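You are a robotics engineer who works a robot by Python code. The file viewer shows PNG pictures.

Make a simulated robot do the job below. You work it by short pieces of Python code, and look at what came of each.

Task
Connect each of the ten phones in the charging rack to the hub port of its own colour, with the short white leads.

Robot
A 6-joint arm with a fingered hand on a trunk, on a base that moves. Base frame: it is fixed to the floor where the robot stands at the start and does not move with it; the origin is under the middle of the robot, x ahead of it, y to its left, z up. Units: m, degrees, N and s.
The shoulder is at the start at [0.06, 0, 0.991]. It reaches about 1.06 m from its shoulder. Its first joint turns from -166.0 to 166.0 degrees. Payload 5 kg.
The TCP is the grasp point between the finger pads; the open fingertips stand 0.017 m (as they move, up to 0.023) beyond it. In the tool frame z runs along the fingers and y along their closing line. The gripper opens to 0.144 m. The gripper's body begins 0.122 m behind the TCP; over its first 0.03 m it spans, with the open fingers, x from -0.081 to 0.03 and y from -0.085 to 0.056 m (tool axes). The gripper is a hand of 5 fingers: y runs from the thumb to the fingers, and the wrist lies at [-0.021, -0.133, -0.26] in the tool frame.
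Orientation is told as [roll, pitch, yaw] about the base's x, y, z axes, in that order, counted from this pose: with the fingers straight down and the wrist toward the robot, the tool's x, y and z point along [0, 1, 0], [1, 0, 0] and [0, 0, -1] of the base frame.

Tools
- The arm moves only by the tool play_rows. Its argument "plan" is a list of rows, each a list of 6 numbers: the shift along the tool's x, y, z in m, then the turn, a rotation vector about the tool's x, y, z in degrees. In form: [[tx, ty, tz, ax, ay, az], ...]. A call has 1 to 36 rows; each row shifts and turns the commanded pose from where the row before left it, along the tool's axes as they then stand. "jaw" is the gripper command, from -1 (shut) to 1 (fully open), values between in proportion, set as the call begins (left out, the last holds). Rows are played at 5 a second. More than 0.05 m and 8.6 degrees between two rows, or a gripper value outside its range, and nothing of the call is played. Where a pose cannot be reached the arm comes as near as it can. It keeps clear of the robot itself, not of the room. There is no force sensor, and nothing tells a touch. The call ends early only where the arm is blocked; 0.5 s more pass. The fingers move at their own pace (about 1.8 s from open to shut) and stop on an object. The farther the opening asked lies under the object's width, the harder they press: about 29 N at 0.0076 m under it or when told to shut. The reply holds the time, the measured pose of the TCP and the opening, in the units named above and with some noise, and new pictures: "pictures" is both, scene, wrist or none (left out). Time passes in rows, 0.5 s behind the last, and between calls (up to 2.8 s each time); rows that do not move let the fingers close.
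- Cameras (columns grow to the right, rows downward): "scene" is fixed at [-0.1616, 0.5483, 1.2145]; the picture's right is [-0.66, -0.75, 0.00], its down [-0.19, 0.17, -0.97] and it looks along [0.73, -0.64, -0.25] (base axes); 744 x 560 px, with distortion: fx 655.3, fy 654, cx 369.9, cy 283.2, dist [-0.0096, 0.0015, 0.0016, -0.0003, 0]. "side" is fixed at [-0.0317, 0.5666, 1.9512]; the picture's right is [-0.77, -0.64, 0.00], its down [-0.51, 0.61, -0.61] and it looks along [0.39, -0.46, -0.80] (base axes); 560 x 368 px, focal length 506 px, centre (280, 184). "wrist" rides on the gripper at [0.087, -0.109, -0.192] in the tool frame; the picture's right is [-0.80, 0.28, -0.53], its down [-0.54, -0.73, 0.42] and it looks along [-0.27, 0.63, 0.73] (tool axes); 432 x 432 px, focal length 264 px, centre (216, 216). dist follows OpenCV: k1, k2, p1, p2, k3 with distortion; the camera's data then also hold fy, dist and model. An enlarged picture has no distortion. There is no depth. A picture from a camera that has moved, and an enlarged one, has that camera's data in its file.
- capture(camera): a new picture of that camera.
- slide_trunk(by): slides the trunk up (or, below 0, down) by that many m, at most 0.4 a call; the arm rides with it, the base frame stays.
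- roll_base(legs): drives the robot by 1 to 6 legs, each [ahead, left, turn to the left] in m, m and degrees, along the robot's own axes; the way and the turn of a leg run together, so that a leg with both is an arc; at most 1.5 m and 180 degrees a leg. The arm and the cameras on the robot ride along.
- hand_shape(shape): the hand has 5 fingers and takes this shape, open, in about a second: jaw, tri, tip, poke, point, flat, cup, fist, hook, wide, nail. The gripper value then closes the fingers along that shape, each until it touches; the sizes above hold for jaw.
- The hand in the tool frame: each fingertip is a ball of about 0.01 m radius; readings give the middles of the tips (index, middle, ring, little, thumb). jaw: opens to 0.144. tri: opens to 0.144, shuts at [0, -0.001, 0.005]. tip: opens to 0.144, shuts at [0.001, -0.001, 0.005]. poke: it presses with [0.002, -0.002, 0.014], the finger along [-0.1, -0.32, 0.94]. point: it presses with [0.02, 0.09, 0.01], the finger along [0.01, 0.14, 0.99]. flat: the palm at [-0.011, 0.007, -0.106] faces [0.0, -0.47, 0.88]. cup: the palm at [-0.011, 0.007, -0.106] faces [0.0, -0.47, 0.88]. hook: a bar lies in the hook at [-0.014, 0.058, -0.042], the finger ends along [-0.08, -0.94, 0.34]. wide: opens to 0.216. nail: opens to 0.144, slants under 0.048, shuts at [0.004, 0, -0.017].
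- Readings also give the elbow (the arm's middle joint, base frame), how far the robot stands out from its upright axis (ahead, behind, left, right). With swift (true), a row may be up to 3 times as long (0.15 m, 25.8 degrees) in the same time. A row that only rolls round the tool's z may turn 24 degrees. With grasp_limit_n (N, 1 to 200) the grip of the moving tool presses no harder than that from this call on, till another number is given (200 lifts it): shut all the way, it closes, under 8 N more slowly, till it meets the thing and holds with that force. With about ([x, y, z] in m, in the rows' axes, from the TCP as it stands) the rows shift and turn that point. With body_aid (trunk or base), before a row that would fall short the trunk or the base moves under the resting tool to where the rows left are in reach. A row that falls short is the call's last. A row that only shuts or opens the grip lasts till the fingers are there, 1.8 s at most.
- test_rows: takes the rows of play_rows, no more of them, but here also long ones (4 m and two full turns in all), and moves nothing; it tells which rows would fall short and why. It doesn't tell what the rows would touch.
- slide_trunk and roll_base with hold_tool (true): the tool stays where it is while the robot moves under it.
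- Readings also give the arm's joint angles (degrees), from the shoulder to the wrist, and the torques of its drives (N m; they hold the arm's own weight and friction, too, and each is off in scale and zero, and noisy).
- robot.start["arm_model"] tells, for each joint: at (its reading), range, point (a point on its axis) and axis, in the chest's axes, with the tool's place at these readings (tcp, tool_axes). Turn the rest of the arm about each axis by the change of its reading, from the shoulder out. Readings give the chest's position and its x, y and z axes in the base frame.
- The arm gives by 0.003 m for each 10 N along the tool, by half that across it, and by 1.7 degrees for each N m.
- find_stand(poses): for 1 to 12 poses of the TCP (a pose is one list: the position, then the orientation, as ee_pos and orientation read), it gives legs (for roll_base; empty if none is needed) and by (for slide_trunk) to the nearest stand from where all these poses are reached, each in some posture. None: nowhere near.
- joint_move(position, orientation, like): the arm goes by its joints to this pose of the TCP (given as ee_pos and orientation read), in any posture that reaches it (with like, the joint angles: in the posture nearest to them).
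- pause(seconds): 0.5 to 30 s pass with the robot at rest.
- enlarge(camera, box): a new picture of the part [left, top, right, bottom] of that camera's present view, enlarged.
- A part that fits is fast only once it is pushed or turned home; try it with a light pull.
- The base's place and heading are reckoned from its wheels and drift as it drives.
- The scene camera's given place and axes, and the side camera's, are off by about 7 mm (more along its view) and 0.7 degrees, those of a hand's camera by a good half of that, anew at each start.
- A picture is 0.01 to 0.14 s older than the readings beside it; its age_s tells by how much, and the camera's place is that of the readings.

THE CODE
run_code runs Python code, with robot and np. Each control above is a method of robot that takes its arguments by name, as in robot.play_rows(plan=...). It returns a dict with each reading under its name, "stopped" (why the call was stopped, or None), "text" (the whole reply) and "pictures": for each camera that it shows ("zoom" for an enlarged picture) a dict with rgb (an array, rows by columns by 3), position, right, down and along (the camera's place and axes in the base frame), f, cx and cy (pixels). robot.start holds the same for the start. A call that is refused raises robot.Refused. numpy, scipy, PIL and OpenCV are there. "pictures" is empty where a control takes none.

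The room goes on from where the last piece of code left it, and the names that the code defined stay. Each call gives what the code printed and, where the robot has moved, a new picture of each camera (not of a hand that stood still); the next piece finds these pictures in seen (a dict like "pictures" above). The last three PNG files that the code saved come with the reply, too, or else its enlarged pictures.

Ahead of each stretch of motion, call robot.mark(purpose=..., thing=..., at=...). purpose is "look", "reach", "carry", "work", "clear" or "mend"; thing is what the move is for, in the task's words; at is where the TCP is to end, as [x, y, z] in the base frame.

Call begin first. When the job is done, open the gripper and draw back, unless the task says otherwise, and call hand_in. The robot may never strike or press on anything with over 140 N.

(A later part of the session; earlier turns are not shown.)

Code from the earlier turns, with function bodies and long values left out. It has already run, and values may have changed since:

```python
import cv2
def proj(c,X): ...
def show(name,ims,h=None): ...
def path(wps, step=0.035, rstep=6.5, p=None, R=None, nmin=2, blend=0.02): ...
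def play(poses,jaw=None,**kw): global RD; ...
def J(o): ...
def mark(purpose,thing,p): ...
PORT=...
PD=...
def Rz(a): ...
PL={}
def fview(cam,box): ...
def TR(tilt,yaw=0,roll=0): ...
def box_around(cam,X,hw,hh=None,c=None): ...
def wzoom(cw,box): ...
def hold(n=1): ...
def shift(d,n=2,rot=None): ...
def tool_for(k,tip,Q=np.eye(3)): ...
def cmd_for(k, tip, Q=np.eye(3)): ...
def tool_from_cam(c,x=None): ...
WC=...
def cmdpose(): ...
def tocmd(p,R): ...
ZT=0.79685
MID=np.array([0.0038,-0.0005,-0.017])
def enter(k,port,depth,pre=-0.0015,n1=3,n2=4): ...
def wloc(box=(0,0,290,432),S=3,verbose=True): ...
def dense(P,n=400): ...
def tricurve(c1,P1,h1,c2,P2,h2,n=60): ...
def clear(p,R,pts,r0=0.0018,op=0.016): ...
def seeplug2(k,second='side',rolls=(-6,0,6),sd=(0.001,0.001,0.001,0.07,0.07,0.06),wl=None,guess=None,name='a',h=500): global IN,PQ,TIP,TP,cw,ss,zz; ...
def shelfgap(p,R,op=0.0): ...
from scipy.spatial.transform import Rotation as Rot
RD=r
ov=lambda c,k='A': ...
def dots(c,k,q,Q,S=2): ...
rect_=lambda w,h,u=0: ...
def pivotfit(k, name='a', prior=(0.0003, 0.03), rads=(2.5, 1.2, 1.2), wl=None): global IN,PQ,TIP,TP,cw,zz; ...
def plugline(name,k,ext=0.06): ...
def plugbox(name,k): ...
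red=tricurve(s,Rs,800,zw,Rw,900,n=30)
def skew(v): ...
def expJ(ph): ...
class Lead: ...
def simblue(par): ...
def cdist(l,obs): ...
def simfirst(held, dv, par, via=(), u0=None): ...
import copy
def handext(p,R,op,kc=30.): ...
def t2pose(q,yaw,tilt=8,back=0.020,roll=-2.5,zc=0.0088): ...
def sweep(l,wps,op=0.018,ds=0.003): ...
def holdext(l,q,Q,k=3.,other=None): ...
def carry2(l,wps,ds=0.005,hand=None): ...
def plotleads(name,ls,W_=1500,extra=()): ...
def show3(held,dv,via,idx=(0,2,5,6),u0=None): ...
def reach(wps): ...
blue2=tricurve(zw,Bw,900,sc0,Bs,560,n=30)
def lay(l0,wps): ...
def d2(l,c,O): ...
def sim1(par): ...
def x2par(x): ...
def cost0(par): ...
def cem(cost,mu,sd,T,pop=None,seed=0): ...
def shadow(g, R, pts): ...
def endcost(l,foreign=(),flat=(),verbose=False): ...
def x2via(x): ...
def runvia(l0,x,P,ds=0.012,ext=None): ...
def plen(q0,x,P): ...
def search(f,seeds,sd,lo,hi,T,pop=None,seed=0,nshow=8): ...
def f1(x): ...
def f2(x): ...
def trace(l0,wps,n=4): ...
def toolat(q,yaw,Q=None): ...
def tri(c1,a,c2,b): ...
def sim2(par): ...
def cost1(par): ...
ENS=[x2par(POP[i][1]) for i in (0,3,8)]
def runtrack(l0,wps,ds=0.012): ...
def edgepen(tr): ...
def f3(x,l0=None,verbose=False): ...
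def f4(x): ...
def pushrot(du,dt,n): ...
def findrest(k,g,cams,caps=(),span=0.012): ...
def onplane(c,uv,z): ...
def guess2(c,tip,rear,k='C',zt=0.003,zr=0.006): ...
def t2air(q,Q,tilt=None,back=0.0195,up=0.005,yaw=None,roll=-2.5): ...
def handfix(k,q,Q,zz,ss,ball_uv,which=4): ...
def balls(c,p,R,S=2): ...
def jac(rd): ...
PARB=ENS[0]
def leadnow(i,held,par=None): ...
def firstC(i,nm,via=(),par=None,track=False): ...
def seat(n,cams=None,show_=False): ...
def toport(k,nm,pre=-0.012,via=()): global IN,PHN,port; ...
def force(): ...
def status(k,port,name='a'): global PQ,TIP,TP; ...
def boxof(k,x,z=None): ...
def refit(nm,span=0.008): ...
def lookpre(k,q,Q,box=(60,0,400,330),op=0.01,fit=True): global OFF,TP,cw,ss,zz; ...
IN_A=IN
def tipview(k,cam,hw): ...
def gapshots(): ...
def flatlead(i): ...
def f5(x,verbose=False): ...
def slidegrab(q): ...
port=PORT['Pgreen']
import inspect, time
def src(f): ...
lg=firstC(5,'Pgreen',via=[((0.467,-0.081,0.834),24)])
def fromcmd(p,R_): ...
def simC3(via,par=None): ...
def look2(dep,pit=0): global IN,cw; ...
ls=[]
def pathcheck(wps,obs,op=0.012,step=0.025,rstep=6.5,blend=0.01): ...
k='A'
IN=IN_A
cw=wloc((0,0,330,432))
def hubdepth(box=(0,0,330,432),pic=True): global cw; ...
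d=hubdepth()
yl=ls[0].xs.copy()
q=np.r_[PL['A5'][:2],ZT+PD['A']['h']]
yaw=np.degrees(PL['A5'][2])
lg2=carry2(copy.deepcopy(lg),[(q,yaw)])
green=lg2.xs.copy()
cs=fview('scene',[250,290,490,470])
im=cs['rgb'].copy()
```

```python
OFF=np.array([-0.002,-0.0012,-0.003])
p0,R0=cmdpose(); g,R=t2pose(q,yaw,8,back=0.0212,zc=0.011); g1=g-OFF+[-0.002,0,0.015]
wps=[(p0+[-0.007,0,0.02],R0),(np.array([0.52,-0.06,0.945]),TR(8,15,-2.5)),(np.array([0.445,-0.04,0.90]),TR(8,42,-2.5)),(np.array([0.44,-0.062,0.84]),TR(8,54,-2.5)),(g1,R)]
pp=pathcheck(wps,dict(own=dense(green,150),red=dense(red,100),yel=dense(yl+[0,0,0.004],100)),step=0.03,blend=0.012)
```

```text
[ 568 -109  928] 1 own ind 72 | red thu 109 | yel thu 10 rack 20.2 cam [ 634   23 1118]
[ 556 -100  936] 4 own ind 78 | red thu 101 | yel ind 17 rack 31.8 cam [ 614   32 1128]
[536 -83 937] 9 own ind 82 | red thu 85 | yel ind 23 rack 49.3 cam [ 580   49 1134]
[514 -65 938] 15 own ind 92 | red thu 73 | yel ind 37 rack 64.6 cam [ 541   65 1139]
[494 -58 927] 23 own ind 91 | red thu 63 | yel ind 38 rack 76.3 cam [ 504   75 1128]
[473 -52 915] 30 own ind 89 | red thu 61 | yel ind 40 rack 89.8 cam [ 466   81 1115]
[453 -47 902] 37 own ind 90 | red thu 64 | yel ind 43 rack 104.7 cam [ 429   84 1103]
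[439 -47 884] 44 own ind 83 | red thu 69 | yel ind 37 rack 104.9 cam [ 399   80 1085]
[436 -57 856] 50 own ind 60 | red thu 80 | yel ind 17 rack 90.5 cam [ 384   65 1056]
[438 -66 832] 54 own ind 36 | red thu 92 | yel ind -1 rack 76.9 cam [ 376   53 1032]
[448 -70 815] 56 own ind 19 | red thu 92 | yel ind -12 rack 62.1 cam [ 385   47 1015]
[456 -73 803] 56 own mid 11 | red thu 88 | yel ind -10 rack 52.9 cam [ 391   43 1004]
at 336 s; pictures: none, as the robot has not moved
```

```python
mark('clear','lead in the yellow hub port',tocmd(*wps[0])[0])
play(hold(2),jaw=J(0.012))
mark('reach','hub plug of the green lead',tocmd(g-OFF,R)[0])
play(path([tocmd(*w) for w in wps],step=0.03,blend=0.012))
k='A'; q,Q=lookpre(k,q,Rz(np.radians(yaw)),box=(0,0,432,300),op=0.012)
```

```text
t 337.4 stop None cmd [ 579.5 -106.5  920.8] open 0.0118 tips [  5.2  17.4 -15.6   3.4 -19.  -16.9] tq [0.66, -30.55, -0.08, -17.7, -2.76, -1.05, 0.05] chz 0.8707
t 340.3 stop None cmd [462.  -69.9 808.5] open 0.0118 tips [  5.2  17.4 -15.6   3.4 -19.  -16.9] tq [1.09, -18.55, 0.12, -18.51, -0.79, -1.68, -0.01] chz 0.8711
loc inliers 163 d [ 0.3 -1.2  0.8]
tool-cmd [-3.41 -1.   -2.8 ]
rest [473.4 -51.4 800.9] [-0.2  0.  56.7] 60.3
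at 340 s; pictures: scene, wrist, side, a.png
```

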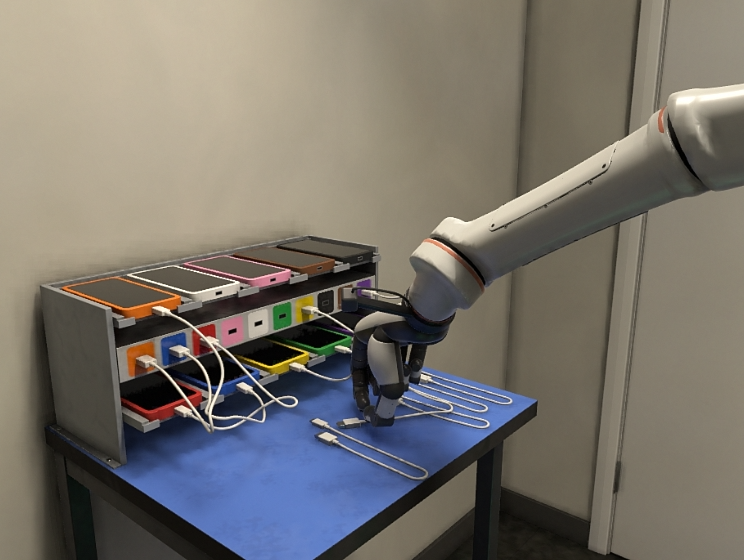

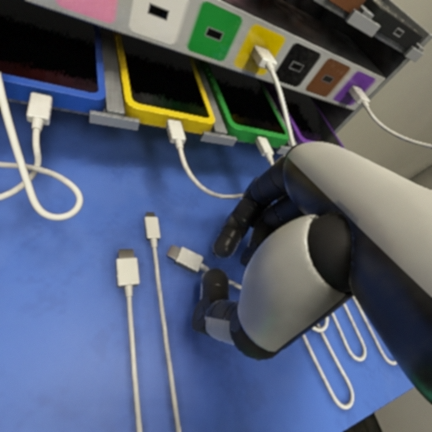

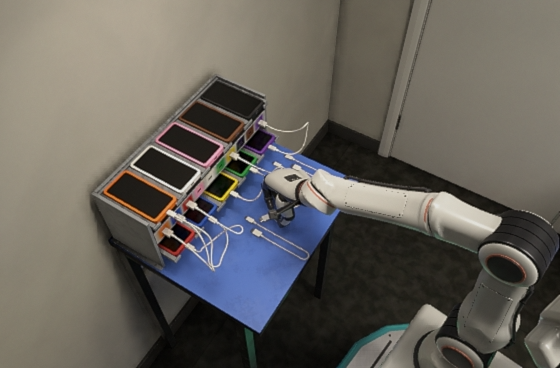

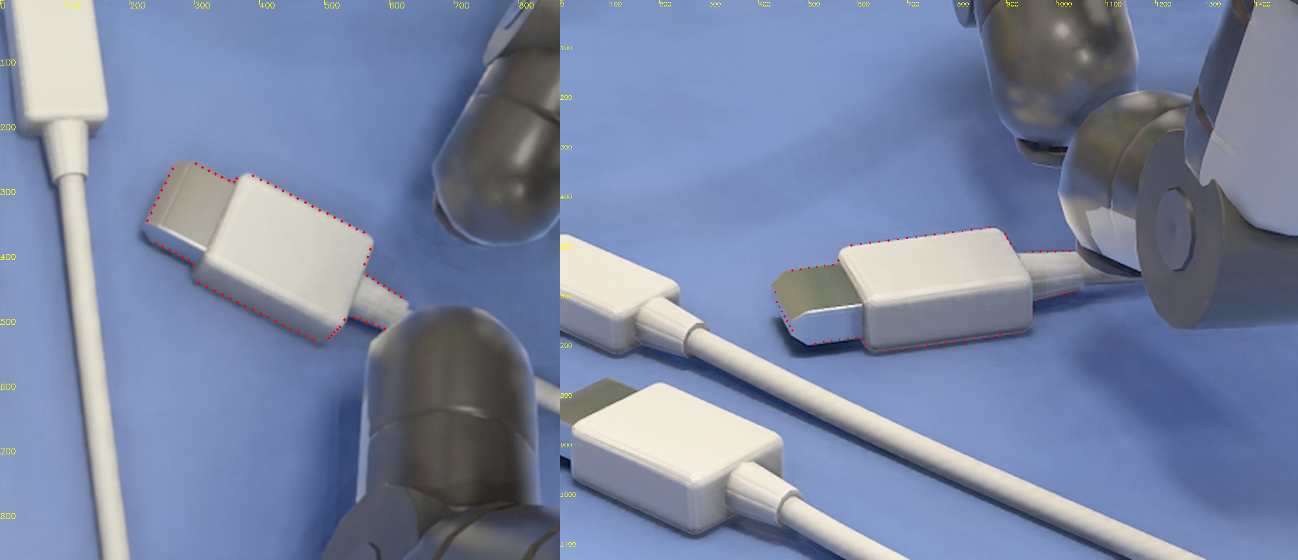

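```python
g,R=t2pose(q,56.5,8,back=0.021,zc=0.0108)
play(path([tocmd(g-OFF,R)],step=0.006))
play(hold(2),jaw=-1,grasp_limit_n=10)
IN=IN_A
cw=wloc((0,0,432,300)); p,R_=tool_from_cam(cw); TP=(p,R_)
show('a',[wzoom(cw,box_around('wrist',q,45)),fview('scene',box_around('scene',q,34))],560)
H=PORT['Hgreen']-[0.011,0,0]
l=carry2(copy.deepcopy(lg2),[((0.462,-0.048,0.84),54),((0.47,-0.035,0.90),42),((0.515,-0.04,0.925),28),(H-[0.035,0,0],0),(H,0)]); gloop=l.xs.copy()
plotleads('b',[l],extra=[red,blue2,yl])
```

```text
t 341.2 stop None cmd [465.5 -69.8 793.1] open 0.0126 tips [  5.2  17.4 -15.6   2.4 -17.1 -17.6] tq [1.67, -16.17, 0.22, -17.19, -0.69, -1.45, -0.04] chz 0.8713
t 342.7 stop None cmd [465.5 -69.8 793.1] open 0.0001 tips [  6.1   6.6 -15.7   3.6 -12.4 -18.1] tq [1.44, -16.6, 0.3, -16.91, -0.77, -1.38, 0.07] chz 0.8711
loc inliers 136 d [-0.1 -1.   0.5]
at 343 s; pictures: scene, wrist, side, a.png, b.png
```

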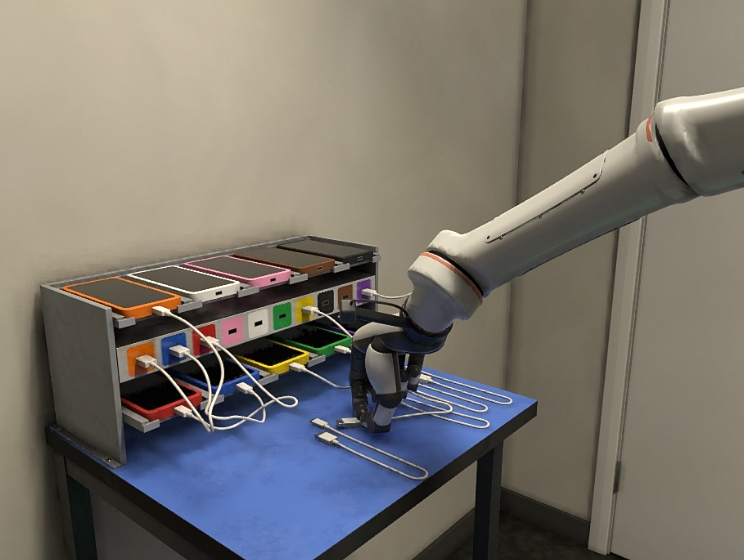

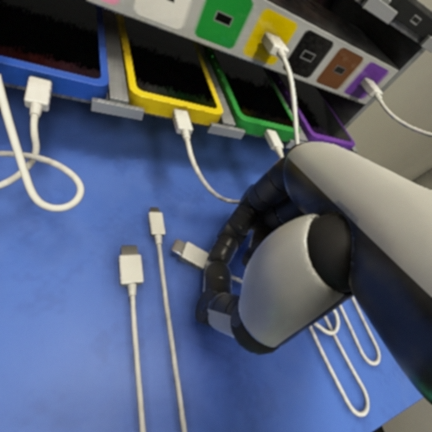

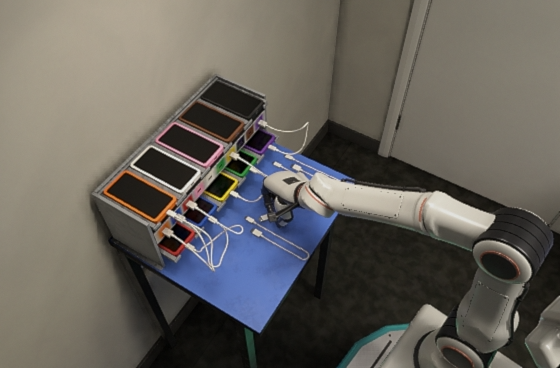

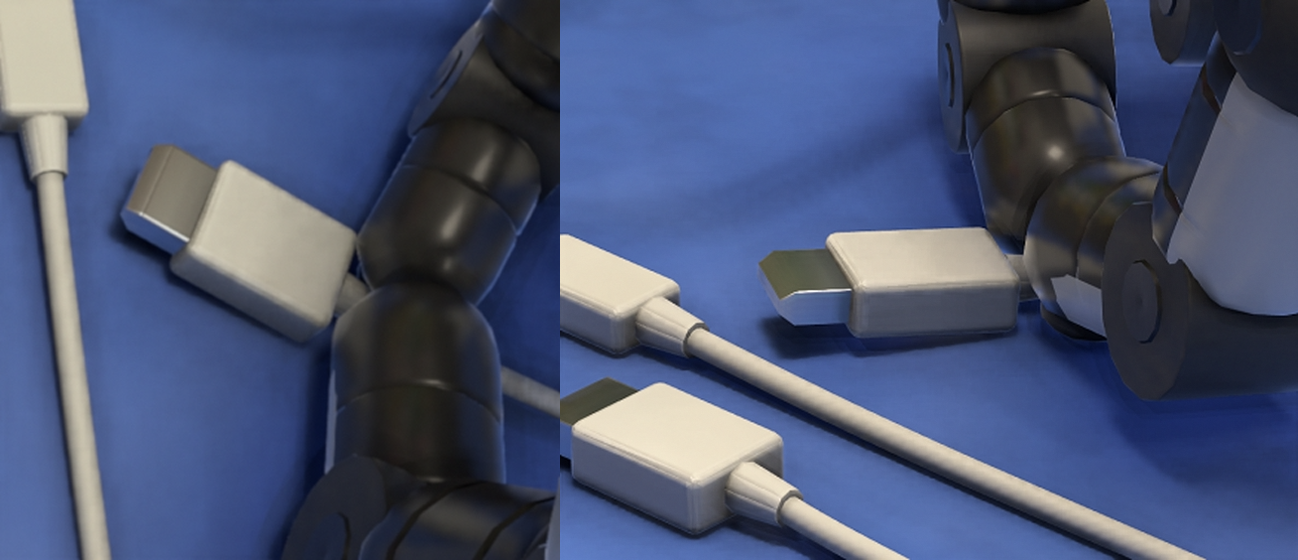

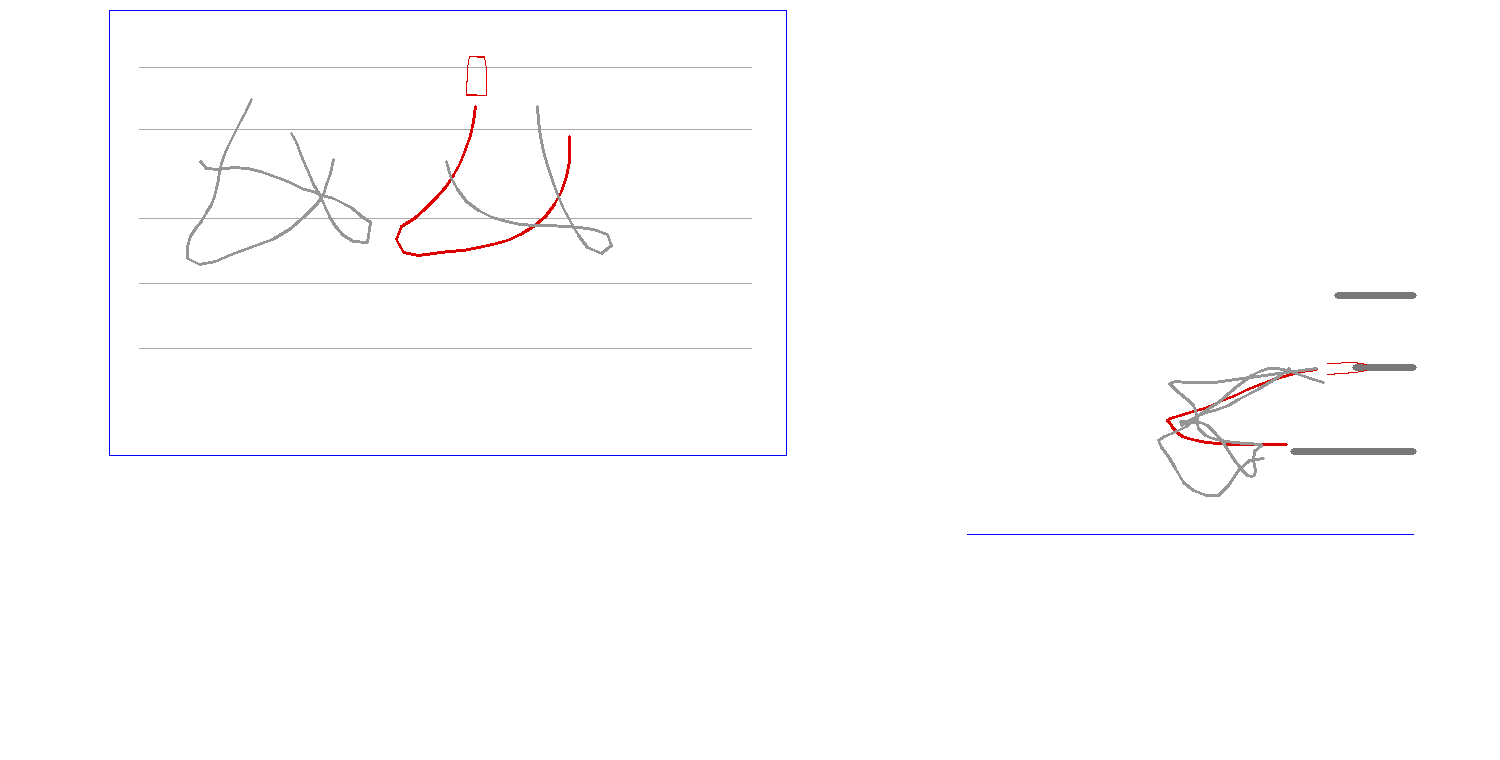

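```python
pw=[((0.464,-0.046,0.835),54),((0.468,-0.032,0.898),42),((0.52,-0.04,0.925),28)]
wps=[(lambda t:(t[0]-OFF,t[1]))(toolat(a,b)) for a,b in pw]
pp=pathcheck(wps,dict(red=dense(red,100),yel=dense(yl+[0,0,0.004],100)),op=0.0,step=0.024,blend=0.015)
mark('carry','hub plug to the green hub port',tocmd(*tool_for(k,PORT['Hgreen']-[0.015,0,0]))[0])
play(pp)
seeplug2(k,'scene',wl=wloc((0,0,380,330)),sd=(0.001,0.002,0.0015,0.1,0.12,0.12))
```

```text
[454 -70 801] 55 red thu 87 | yel ind -14 rack 58.8 cam [ 391   43 1004]
[449 -66 822] 51 red thu 86 | yel ind -8 rack 68.3 cam [ 391   44 1029]
[448 -60 849] 46 red thu 74 | yel ind 6 rack 81.3 cam [ 400   55 1055]
[449 -53 876] 41 red thu 66 | yel ind 26 rack 96.3 cam [ 412   66 1082]
[465 -51 894] 34 red thu 57 | yel ind 30 rack 93.9 cam [ 441   71 1100]
[484 -53 904] 29 red thu 51 | yel ind 30 rack 84.2 cam [ 473   71 1111]
[496 -54 911] 25 red thu 52 | yel ind 30 rack 74.5 cam [ 493   70 1118]
t 344.6 stop None cmd [503.7 -50.7 916.9] open 0.0001 tips [  5.1   5.6 -16.1   2.7 -11.4 -17. ] tq [1.13, -21.67, 0.26, -19.35, -2.07, -1.25, 0.07] chz 0.8711
loc inliers 214 d [ 0.1 -0.4 -0.2]
   [522.11 -40.82 924.75] [-1.2 -9.  23.8] 52.2 -0.43
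   [522.11 -40.88 924.76] [-0.8 -8.9 23.9] 51.6 -0.38
   [522.06 -40.8  924.78] [-0.5 -8.4 23.6] 51.5 -0.39
  ref [522.2  -40.9  924.73] [-0.2 -8.7 23.8] du -0.25 n [66, 56] med 0.28 sd [0.06 0.04 0.04 0.23 0.22 0.21]
in hand [25.55 -0.39 -6.42] [  0.9 -12.   -1.7] tip [540.06 -33.03 927.72] tool-cmd [-2.66 -0.92 -3.59]
balls in plug frame [-20.7  -6.5   8.7] [-23.7  10.4   9.3]
at 345 s; pictures: scene, wrist, side, a.png
```

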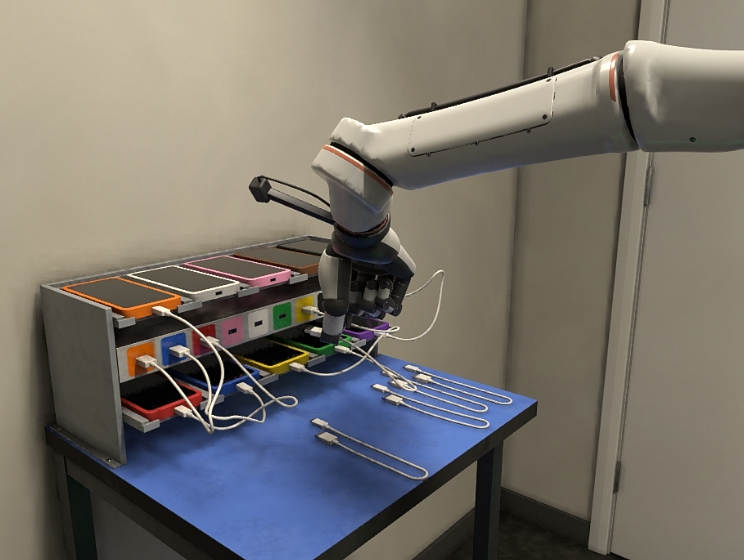

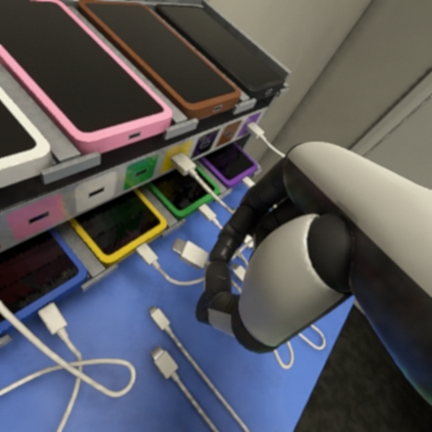

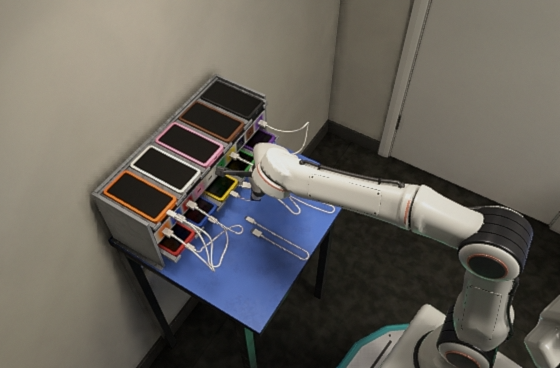

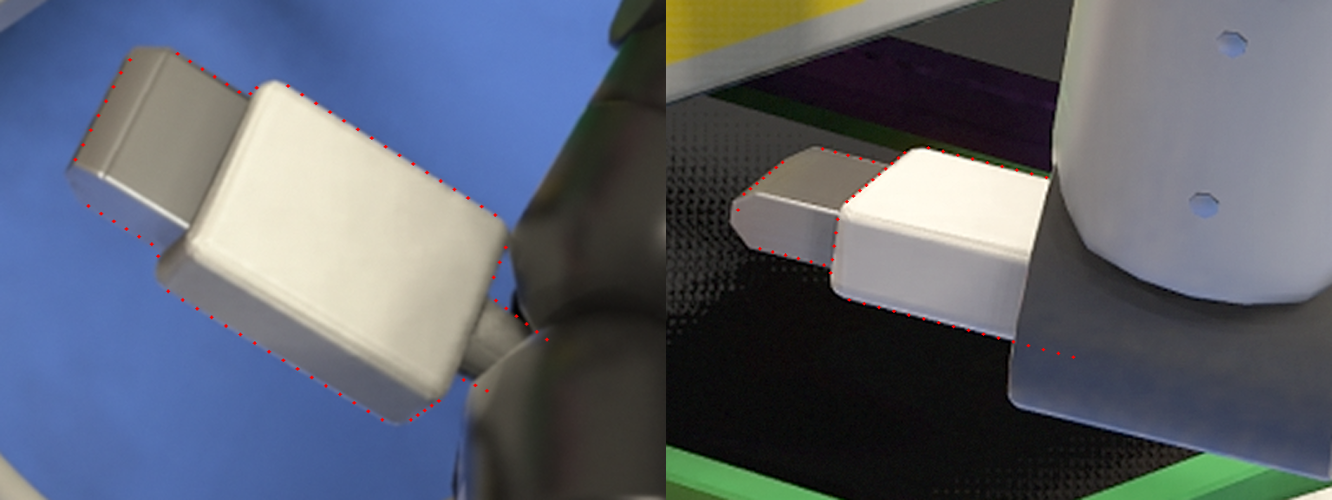

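```python
for pt in (0,-2):
    g,R=tool_for(k,PORT['Hgreen']+[0.011,0,0],Rot.from_euler('y',pt,degrees=True).as_matrix()); print(shelfgap(g,R),clear(g,R,dense(yl,100),op=0), np.round((g+R@WC['p'])*1e3))
toport(k,'Hgreen',pre=-0.016)
```

```text
{'index': 5.3, 'thumb': 8.0, 'middle': 25.6, 'ring': 51.0, 'little': 71.0, 'palm': 24.8} {'index': 13.9, 'thumb': 45.0, 'middle': 30.5, 'ring': 42.9, 'little': 60.6, 'palm': 86.1} [ 657.   54. 1116.]
{'index': 7.0, 'thumb': 10.0, 'middle': 27.4, 'ring': 53.0, 'little': 72.9, 'palm': 25.6} {'index': 12.6, 'thumb': 44.7, 'middle': 28.6, 'ring': 40.3, 'little': 57.6, 'palm': 84.7} [ 650.   54. 1117.]
t 346.1 stop None cmd [557.9 -59.2 920.8] open 0.0001 tips [  5.1   5.6 -16.1   2.7 -11.4 -17. ] tq [0.95, -29.76, -0.14, -17.52, -2.36, -1.07, 0.12] chz 0.8704
loc inliers 85 d [-0.9 -0.9  2.2]
slide 0.08 side -0.48 pivot 0.5 roll 3.2 n 49 med 0.28 n dir [-0.   -0.86  0.51] tip [600.5  -58.75 925.68] [ 3.2 -0.4 -0.5] tool-cmd [-2.37 -0.84 -2.87]
tip-port [-15.4    0.3    0.68] in hand [25.63 -0.65 -6.26] [  4.2 -12.2  -2.2] [-13.7, 28.4, 0.0, 65.0, -71.2, 105.9, 63.7]
at 346 s; pictures: scene, wrist, side, a.png
```

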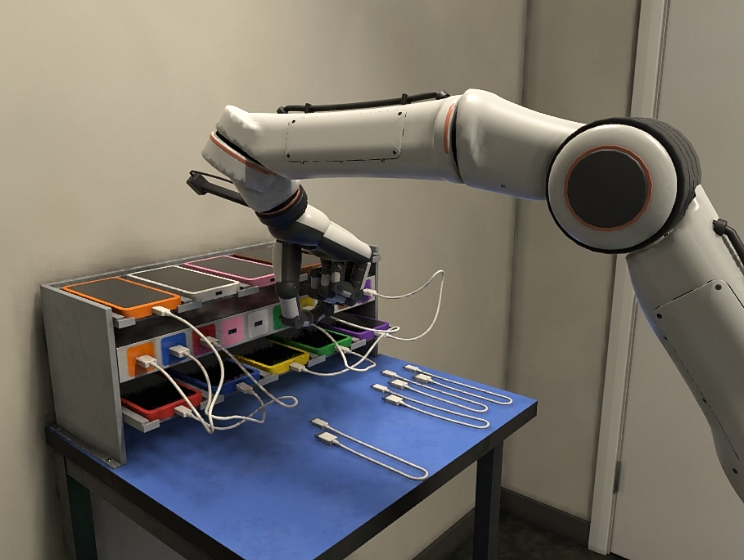

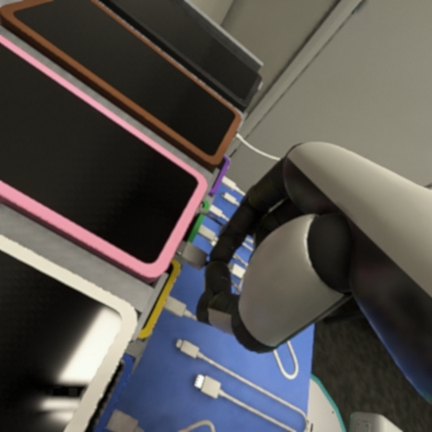

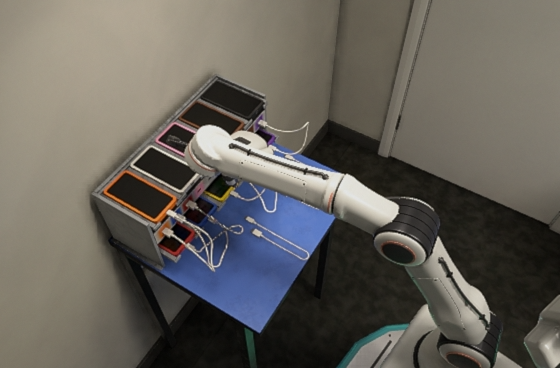

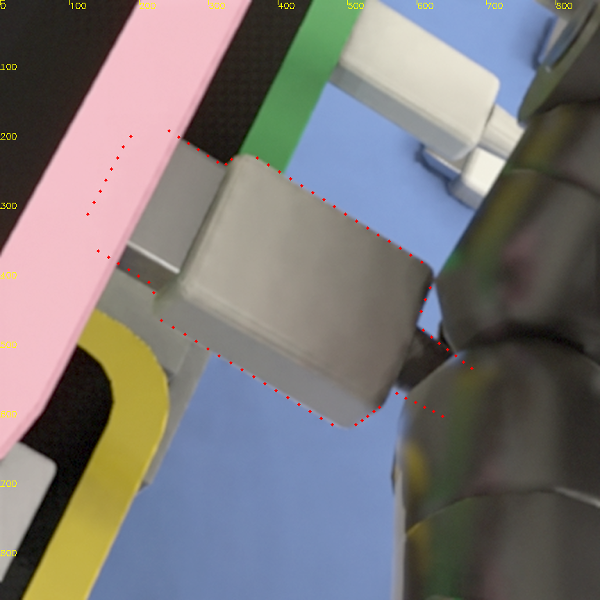

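```python
ds_=[]
for b in ((0,0,290,432),(0,0,260,300),(0,0,300,360),(0,40,260,432),(0,0,330,330)):
    c=wloc(b); p,R_=tool_from_cam(c); qq=p+R_@IN[0]; QQ=R_@IN[1]; d=qq+QQ[:,0]*(PD[k]['l']+PD[k]['ml'])-port; ds_.append(d); print(np.round(d*1e3,2))
print(np.round(np.mean(ds_,0)*1e3,2))
```

```text
loc inliers 84 d [-0.9 -0.9  2.2]
[-15.4    0.33   0.71]
loc inliers 77 d [-0.9 -0.9  2.2]
[-15.42   0.32   0.7 ]
loc inliers 84 d [-0.9 -0.9  2.3]
[-15.4    0.34   0.71]
loc inliers 83 d [-0.9 -0.9  2.3]
[-15.39   0.35   0.73]
loc inliers 85 d [-0.9 -0.9  2.2]
[-15.4    0.32   0.7 ]
[-15.4    0.33   0.71]
at 346 s; pictures: 3034_zoom.png, 3035_zoom.png, 3036_zoom.png
```

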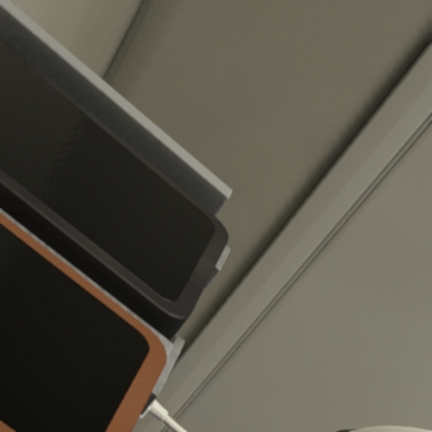

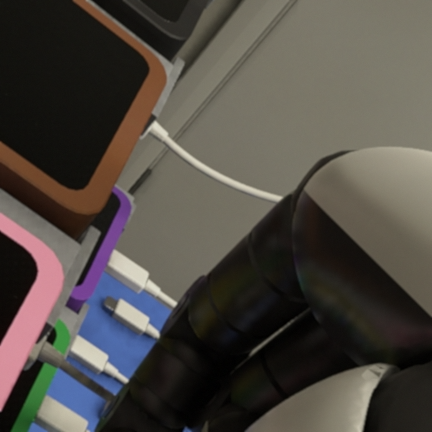

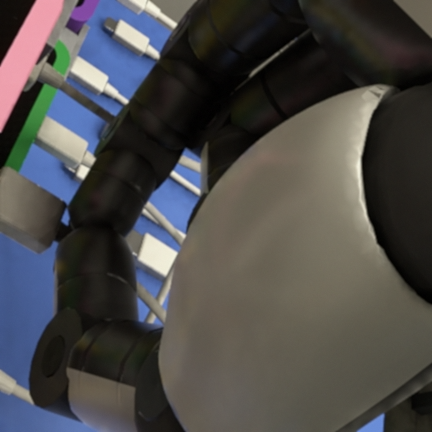

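```python
mark('work','lead plug into the green hub port',cmd_for(k,port+[0.009,0,0])[0])
T0=np.array(RD['joint torques'])
play(enter(k,port+[0,0,0.0002],0.004,pre=-0.003,n1=4)); d=hubdepth()
if d>0.0012 and force()<6.5:
    play(shift([0.006,0,0],n=3)); d=hubdepth()
    if d>0.005 and force()<11.5:
        play(shift([0.007,0,0],n=4)); d=hubdepth()
```

```text
t 348.3 stop None cmd [577.3 -60.2 920.7] open 0.0001 tips [  6.8   6.1 -14.1   2.7 -11.4 -17. ] tq [0.1, -30.68, -0.18, -18.65, -2.68, -1.93, 0.31] chz 0.8704
loc inliers 53 d [-3.6 -1.3 -0.4]
tool-cmd [-2.23 -2.22 -5.63] tip-port (rigid) [ 4.1  -1.33 -1.89] F 4.7
t 349.4 stop None cmd [583.4 -60.2 920.7] open 0.0001 tips [  4.9   5.7 -15.1   1.6 -10.2 -16.7] tq [-0.09, -30.37, 0.2, -19.71, -2.7, -2.56, 0.33] chz 0.8704
loc inliers 61 d [-1.  -0.5  1.3]
tool-cmd [-3.99 -1.26 -2.86] tip-port (rigid) [ 8.48 -0.47  0.17] F 8.2
t 350.6 stop None cmd [590.4 -60.2 920.6] open 0.0001 tips [  4.9   5.7 -15.1   1.7 -10.9 -17.6] tq [-1.26, -28.71, 0.6, -22.61, -2.99, -4.89, 0.75] chz 0.8706
loc inliers 57 d [-1.6 -1.3  1.5]
tool-cmd [-7.49 -0.67 -1.6 ] tip-port (rigid) [12.   -0.06  1.56] F 20.8
at 351 s; pictures: scene, wrist, side, a.png
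```

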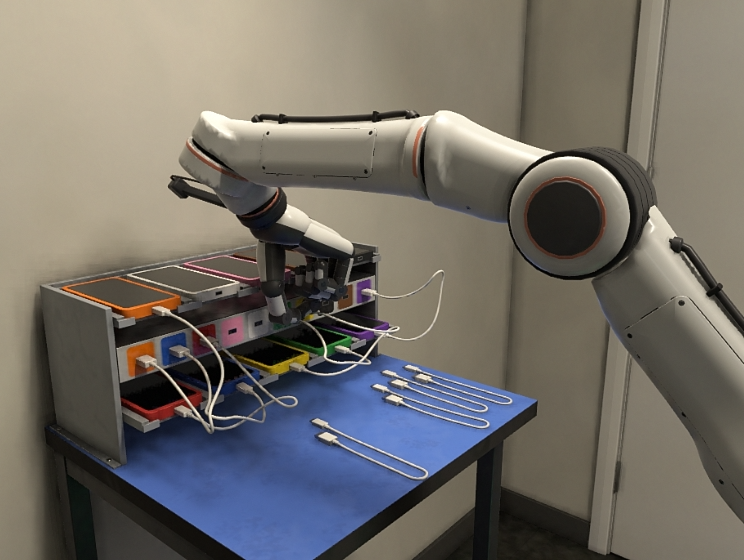

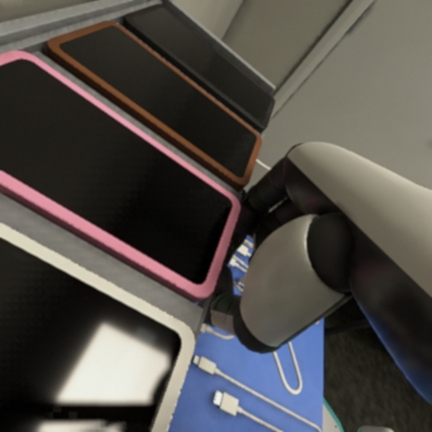

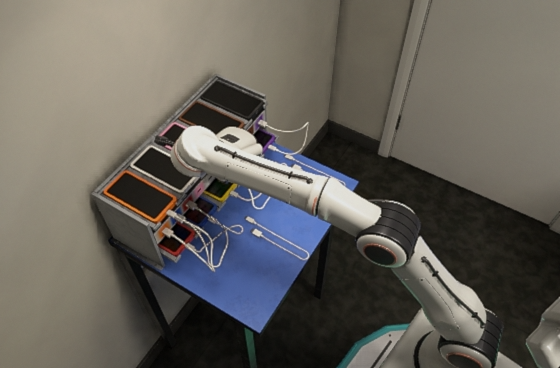

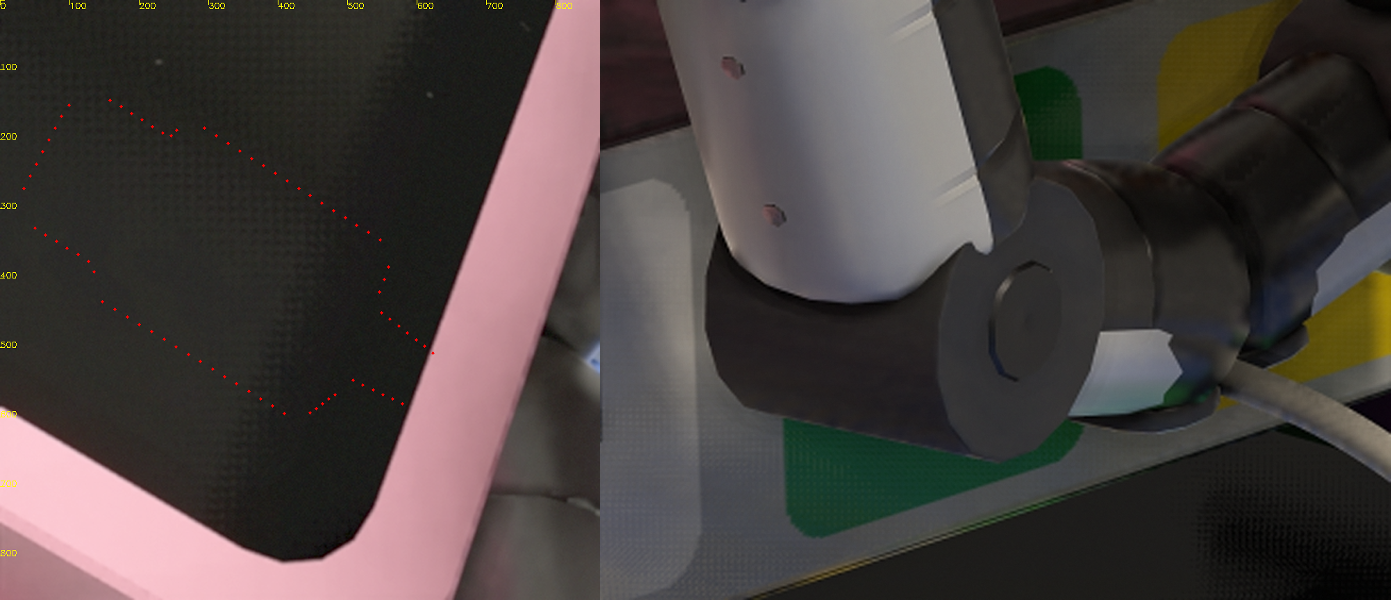

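```python
play(shift([-0.0112,0,0],n=3)); d=hubdepth(pic=False)
for nm in ('A4','C4','A7','C7','A8','C8','A9','C9'): refit(nm)
cs=fview('scene',[100,250,560,560]); cd=fview('side',[150,110,380,300])
show('a',[cs],900); show('b',[cd],800)
```

```text
t 351.8 stop None cmd [579.2 -60.2 920.7] open 0.0001 tips [  4.9   5.7 -15.1   2.4 -11.2 -16.9] tq [2.22, -31.76, 0.08, -16.43, -2.5, 0.39, -0.33] chz 0.8716
loc inliers 60 d [-1.8 -1.   0.8]
tool-cmd [ 0.54 -1.11 -3.34] tip-port (rigid) [ 8.79 -0.23 -0.28] F -7.2
flat [467.6   1.7] -2.2 76.7
flat [506.7 -23.6] -1.9 78.3
flat [ 475.1 -149. ] -0.6 13.2
flat [ 519.8 -170.8] 0.1 24.4
flat [ 505.4 -201.4] 0.8 17.7
flat [ 545.  -225.6] 0.0 26.4
flat [ 490.3 -244.5] 0.4 56.1
flat [ 530.4 -268.1] 0.5 73.4
at 352 s; pictures: scene, wrist, side, a.png, b.png
```

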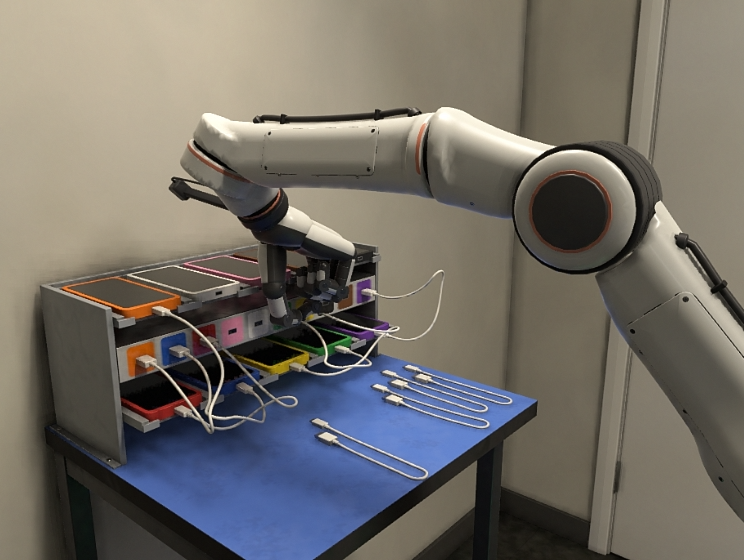

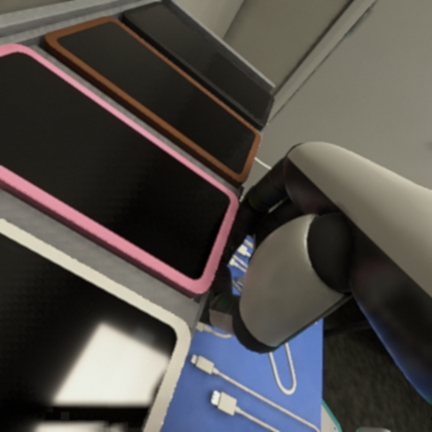

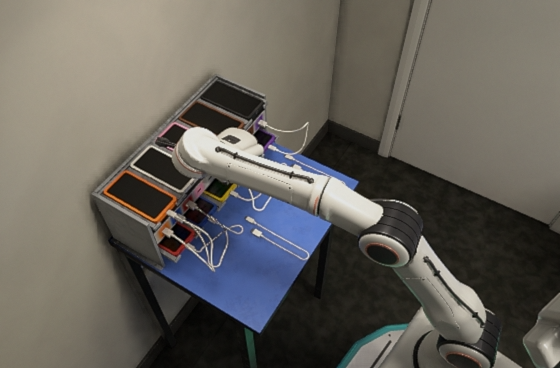

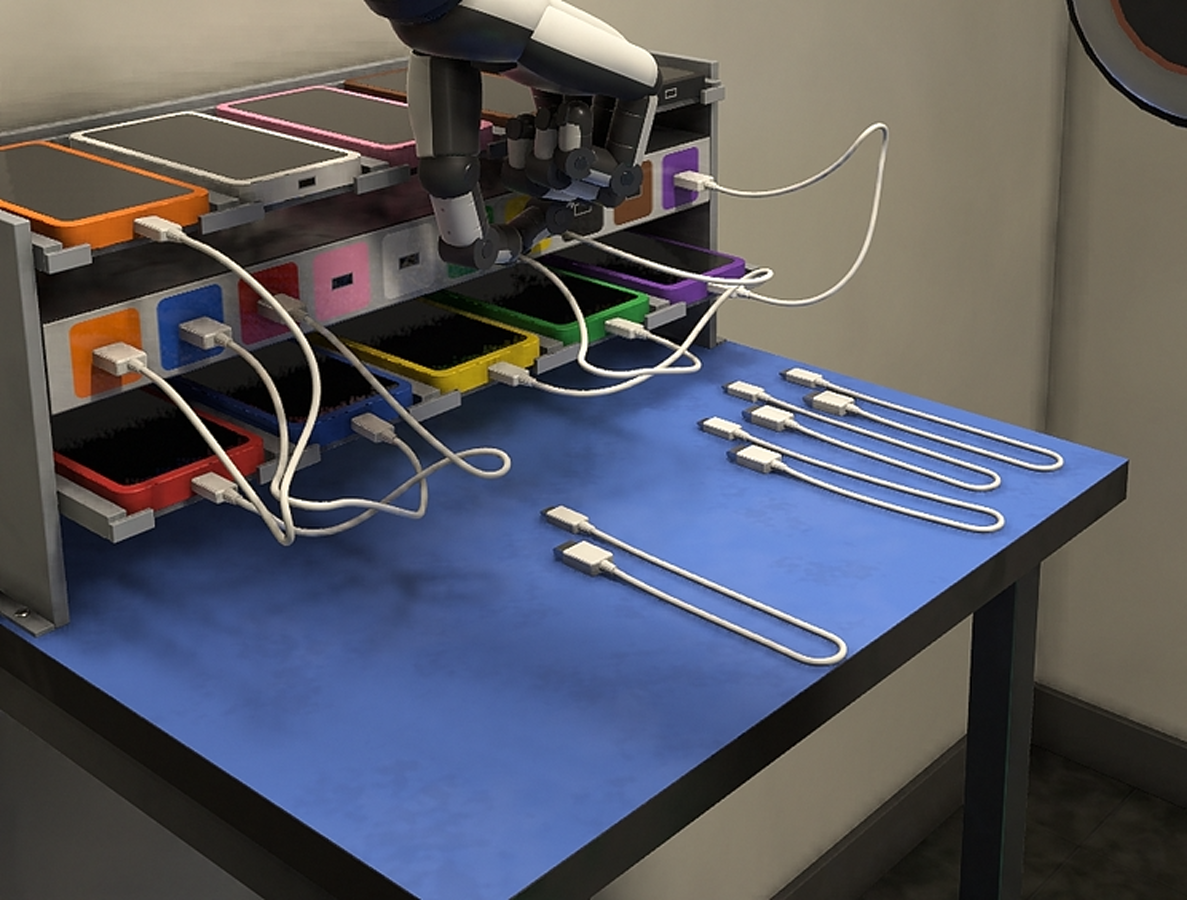

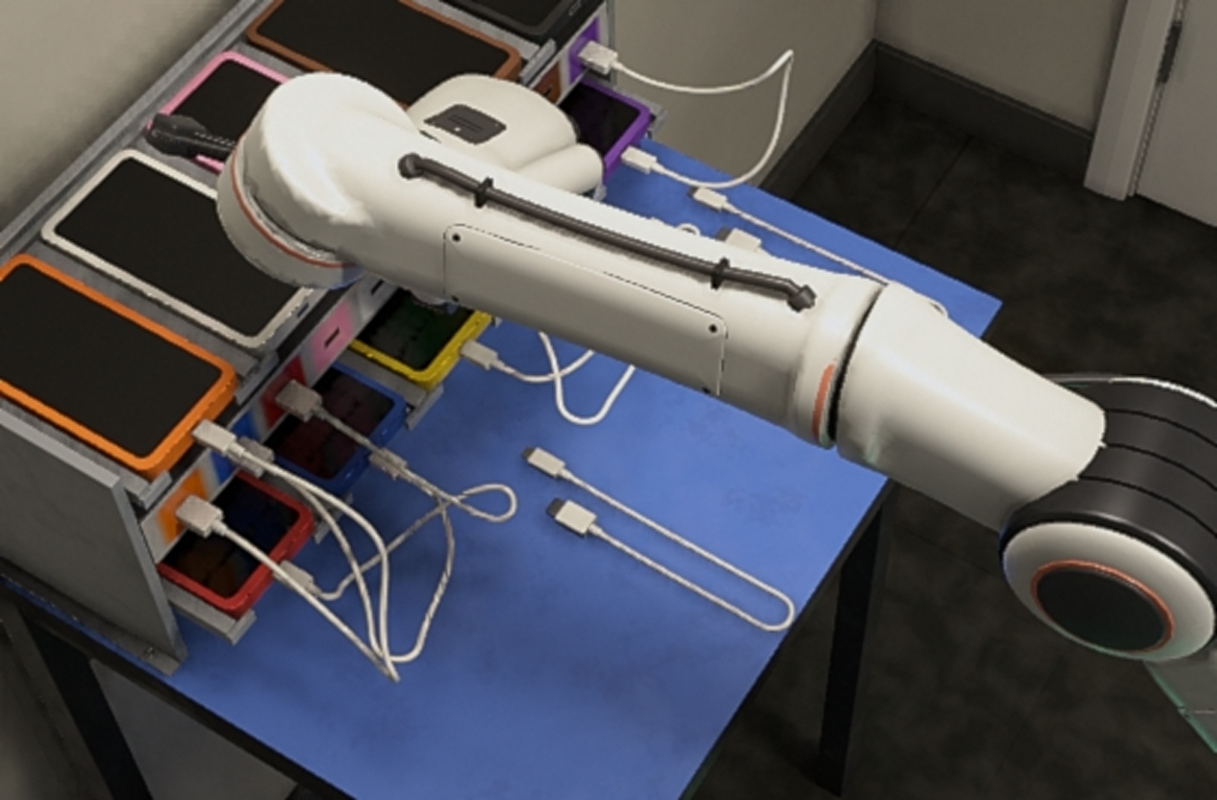

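```python
PL['A7']=np.array([0.4754,-0.1468,0.]); PL['C7']=np.array([0.5198,-0.1705,0.]); PL['A8']=np.array([0.505,-0.201,0]); PL['C8']=np.array([0.545,-0.225,0])
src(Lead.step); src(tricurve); print(PARB, len(ENS))
def swing(i,nm,x,par=None,ext=None,track=False,ds=0.012):
    l=leadnow(i,'A',par); P=PORT[nm]-[0.011,0,0]
    wps=[(l.q+[-0.004,0,0.02],0)]+x2via(np.array(x))+[(P-[0.035,0,0],0),(P,0)]
    l=copy.deepcopy(l); tr=[]
    def step(q,Q,it=14,ext=None):
        Lead.step(l,q,Q,it,ext); tr.append(l.X.copy())
    l.step=step; l.go(wps,ds=ds,dr=6,ext=ext); del l.step
    return (l,np.array(tr)) if track else l
t=time.time()
xo=lambda v:[0.34,v+0.02,1.045,32,0.454,v+0.02,0.987,16,0.482,v+0.10,1.045,22]
l1,tr1=swing(4,'Hpink',xo(0.033),track=True); l2,tr2=swing(7,'Hwhite',xo(-0.013),track=True)
print(time.time()-t); endcost(l1,verbose=True); endcost(l2,verbose=True)
plotleads('a',[l1,l2],extra=[red,blue2,yl,gloop,tr1[:,-4:].mean(1),tr2[:,-4:].mean(1)])
```

```text
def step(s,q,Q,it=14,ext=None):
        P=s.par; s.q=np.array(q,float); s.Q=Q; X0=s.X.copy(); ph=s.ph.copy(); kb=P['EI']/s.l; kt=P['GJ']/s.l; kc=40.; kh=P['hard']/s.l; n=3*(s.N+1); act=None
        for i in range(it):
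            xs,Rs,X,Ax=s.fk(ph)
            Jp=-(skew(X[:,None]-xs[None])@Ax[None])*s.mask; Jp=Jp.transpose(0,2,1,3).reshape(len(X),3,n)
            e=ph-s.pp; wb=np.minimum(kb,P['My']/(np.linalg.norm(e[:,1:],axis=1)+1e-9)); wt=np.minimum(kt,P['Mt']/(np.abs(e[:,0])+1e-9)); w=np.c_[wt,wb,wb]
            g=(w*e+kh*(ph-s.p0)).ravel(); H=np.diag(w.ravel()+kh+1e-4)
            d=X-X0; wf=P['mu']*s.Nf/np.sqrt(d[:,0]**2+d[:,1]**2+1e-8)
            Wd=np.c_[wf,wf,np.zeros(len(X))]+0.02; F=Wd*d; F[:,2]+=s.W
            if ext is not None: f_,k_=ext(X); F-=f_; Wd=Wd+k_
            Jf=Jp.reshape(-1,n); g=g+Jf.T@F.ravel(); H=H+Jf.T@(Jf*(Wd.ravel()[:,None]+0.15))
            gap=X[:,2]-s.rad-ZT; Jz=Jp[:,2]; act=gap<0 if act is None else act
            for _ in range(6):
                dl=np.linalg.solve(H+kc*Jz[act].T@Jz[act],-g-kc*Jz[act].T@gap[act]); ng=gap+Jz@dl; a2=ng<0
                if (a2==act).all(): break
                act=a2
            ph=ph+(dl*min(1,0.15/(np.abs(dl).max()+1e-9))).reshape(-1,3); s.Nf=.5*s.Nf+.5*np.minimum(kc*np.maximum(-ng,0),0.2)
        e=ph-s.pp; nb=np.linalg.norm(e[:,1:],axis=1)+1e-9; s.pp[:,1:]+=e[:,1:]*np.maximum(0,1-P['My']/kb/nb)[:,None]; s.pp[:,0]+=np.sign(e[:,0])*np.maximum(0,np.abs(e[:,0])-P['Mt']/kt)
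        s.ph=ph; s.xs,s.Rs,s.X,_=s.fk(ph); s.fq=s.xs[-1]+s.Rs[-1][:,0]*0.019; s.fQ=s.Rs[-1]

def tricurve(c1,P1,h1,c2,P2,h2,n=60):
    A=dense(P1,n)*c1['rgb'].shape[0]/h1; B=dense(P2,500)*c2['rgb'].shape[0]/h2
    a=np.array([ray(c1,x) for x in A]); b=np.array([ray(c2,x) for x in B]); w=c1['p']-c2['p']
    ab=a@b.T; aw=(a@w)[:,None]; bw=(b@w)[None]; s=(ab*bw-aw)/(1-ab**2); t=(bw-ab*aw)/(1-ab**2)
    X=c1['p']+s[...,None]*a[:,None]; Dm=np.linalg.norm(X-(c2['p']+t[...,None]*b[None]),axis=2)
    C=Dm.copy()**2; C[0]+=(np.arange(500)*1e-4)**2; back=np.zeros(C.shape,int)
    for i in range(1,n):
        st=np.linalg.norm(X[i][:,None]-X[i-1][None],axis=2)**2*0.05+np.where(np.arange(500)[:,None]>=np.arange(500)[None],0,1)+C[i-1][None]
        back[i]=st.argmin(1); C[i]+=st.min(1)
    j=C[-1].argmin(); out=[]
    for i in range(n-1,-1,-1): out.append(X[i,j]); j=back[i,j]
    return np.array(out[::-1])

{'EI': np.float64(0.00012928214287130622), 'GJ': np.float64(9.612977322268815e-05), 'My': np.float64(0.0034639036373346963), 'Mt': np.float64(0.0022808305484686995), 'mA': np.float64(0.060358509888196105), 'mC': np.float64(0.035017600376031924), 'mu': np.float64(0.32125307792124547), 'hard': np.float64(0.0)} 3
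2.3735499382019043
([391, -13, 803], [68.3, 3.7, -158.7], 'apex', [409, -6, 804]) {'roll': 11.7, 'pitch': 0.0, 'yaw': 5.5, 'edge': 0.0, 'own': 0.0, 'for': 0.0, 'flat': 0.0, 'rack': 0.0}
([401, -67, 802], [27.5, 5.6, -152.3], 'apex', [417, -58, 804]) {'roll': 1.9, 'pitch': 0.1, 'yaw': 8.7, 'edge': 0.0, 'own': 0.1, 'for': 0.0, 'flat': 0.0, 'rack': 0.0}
at 352 s; pictures: a.png
```

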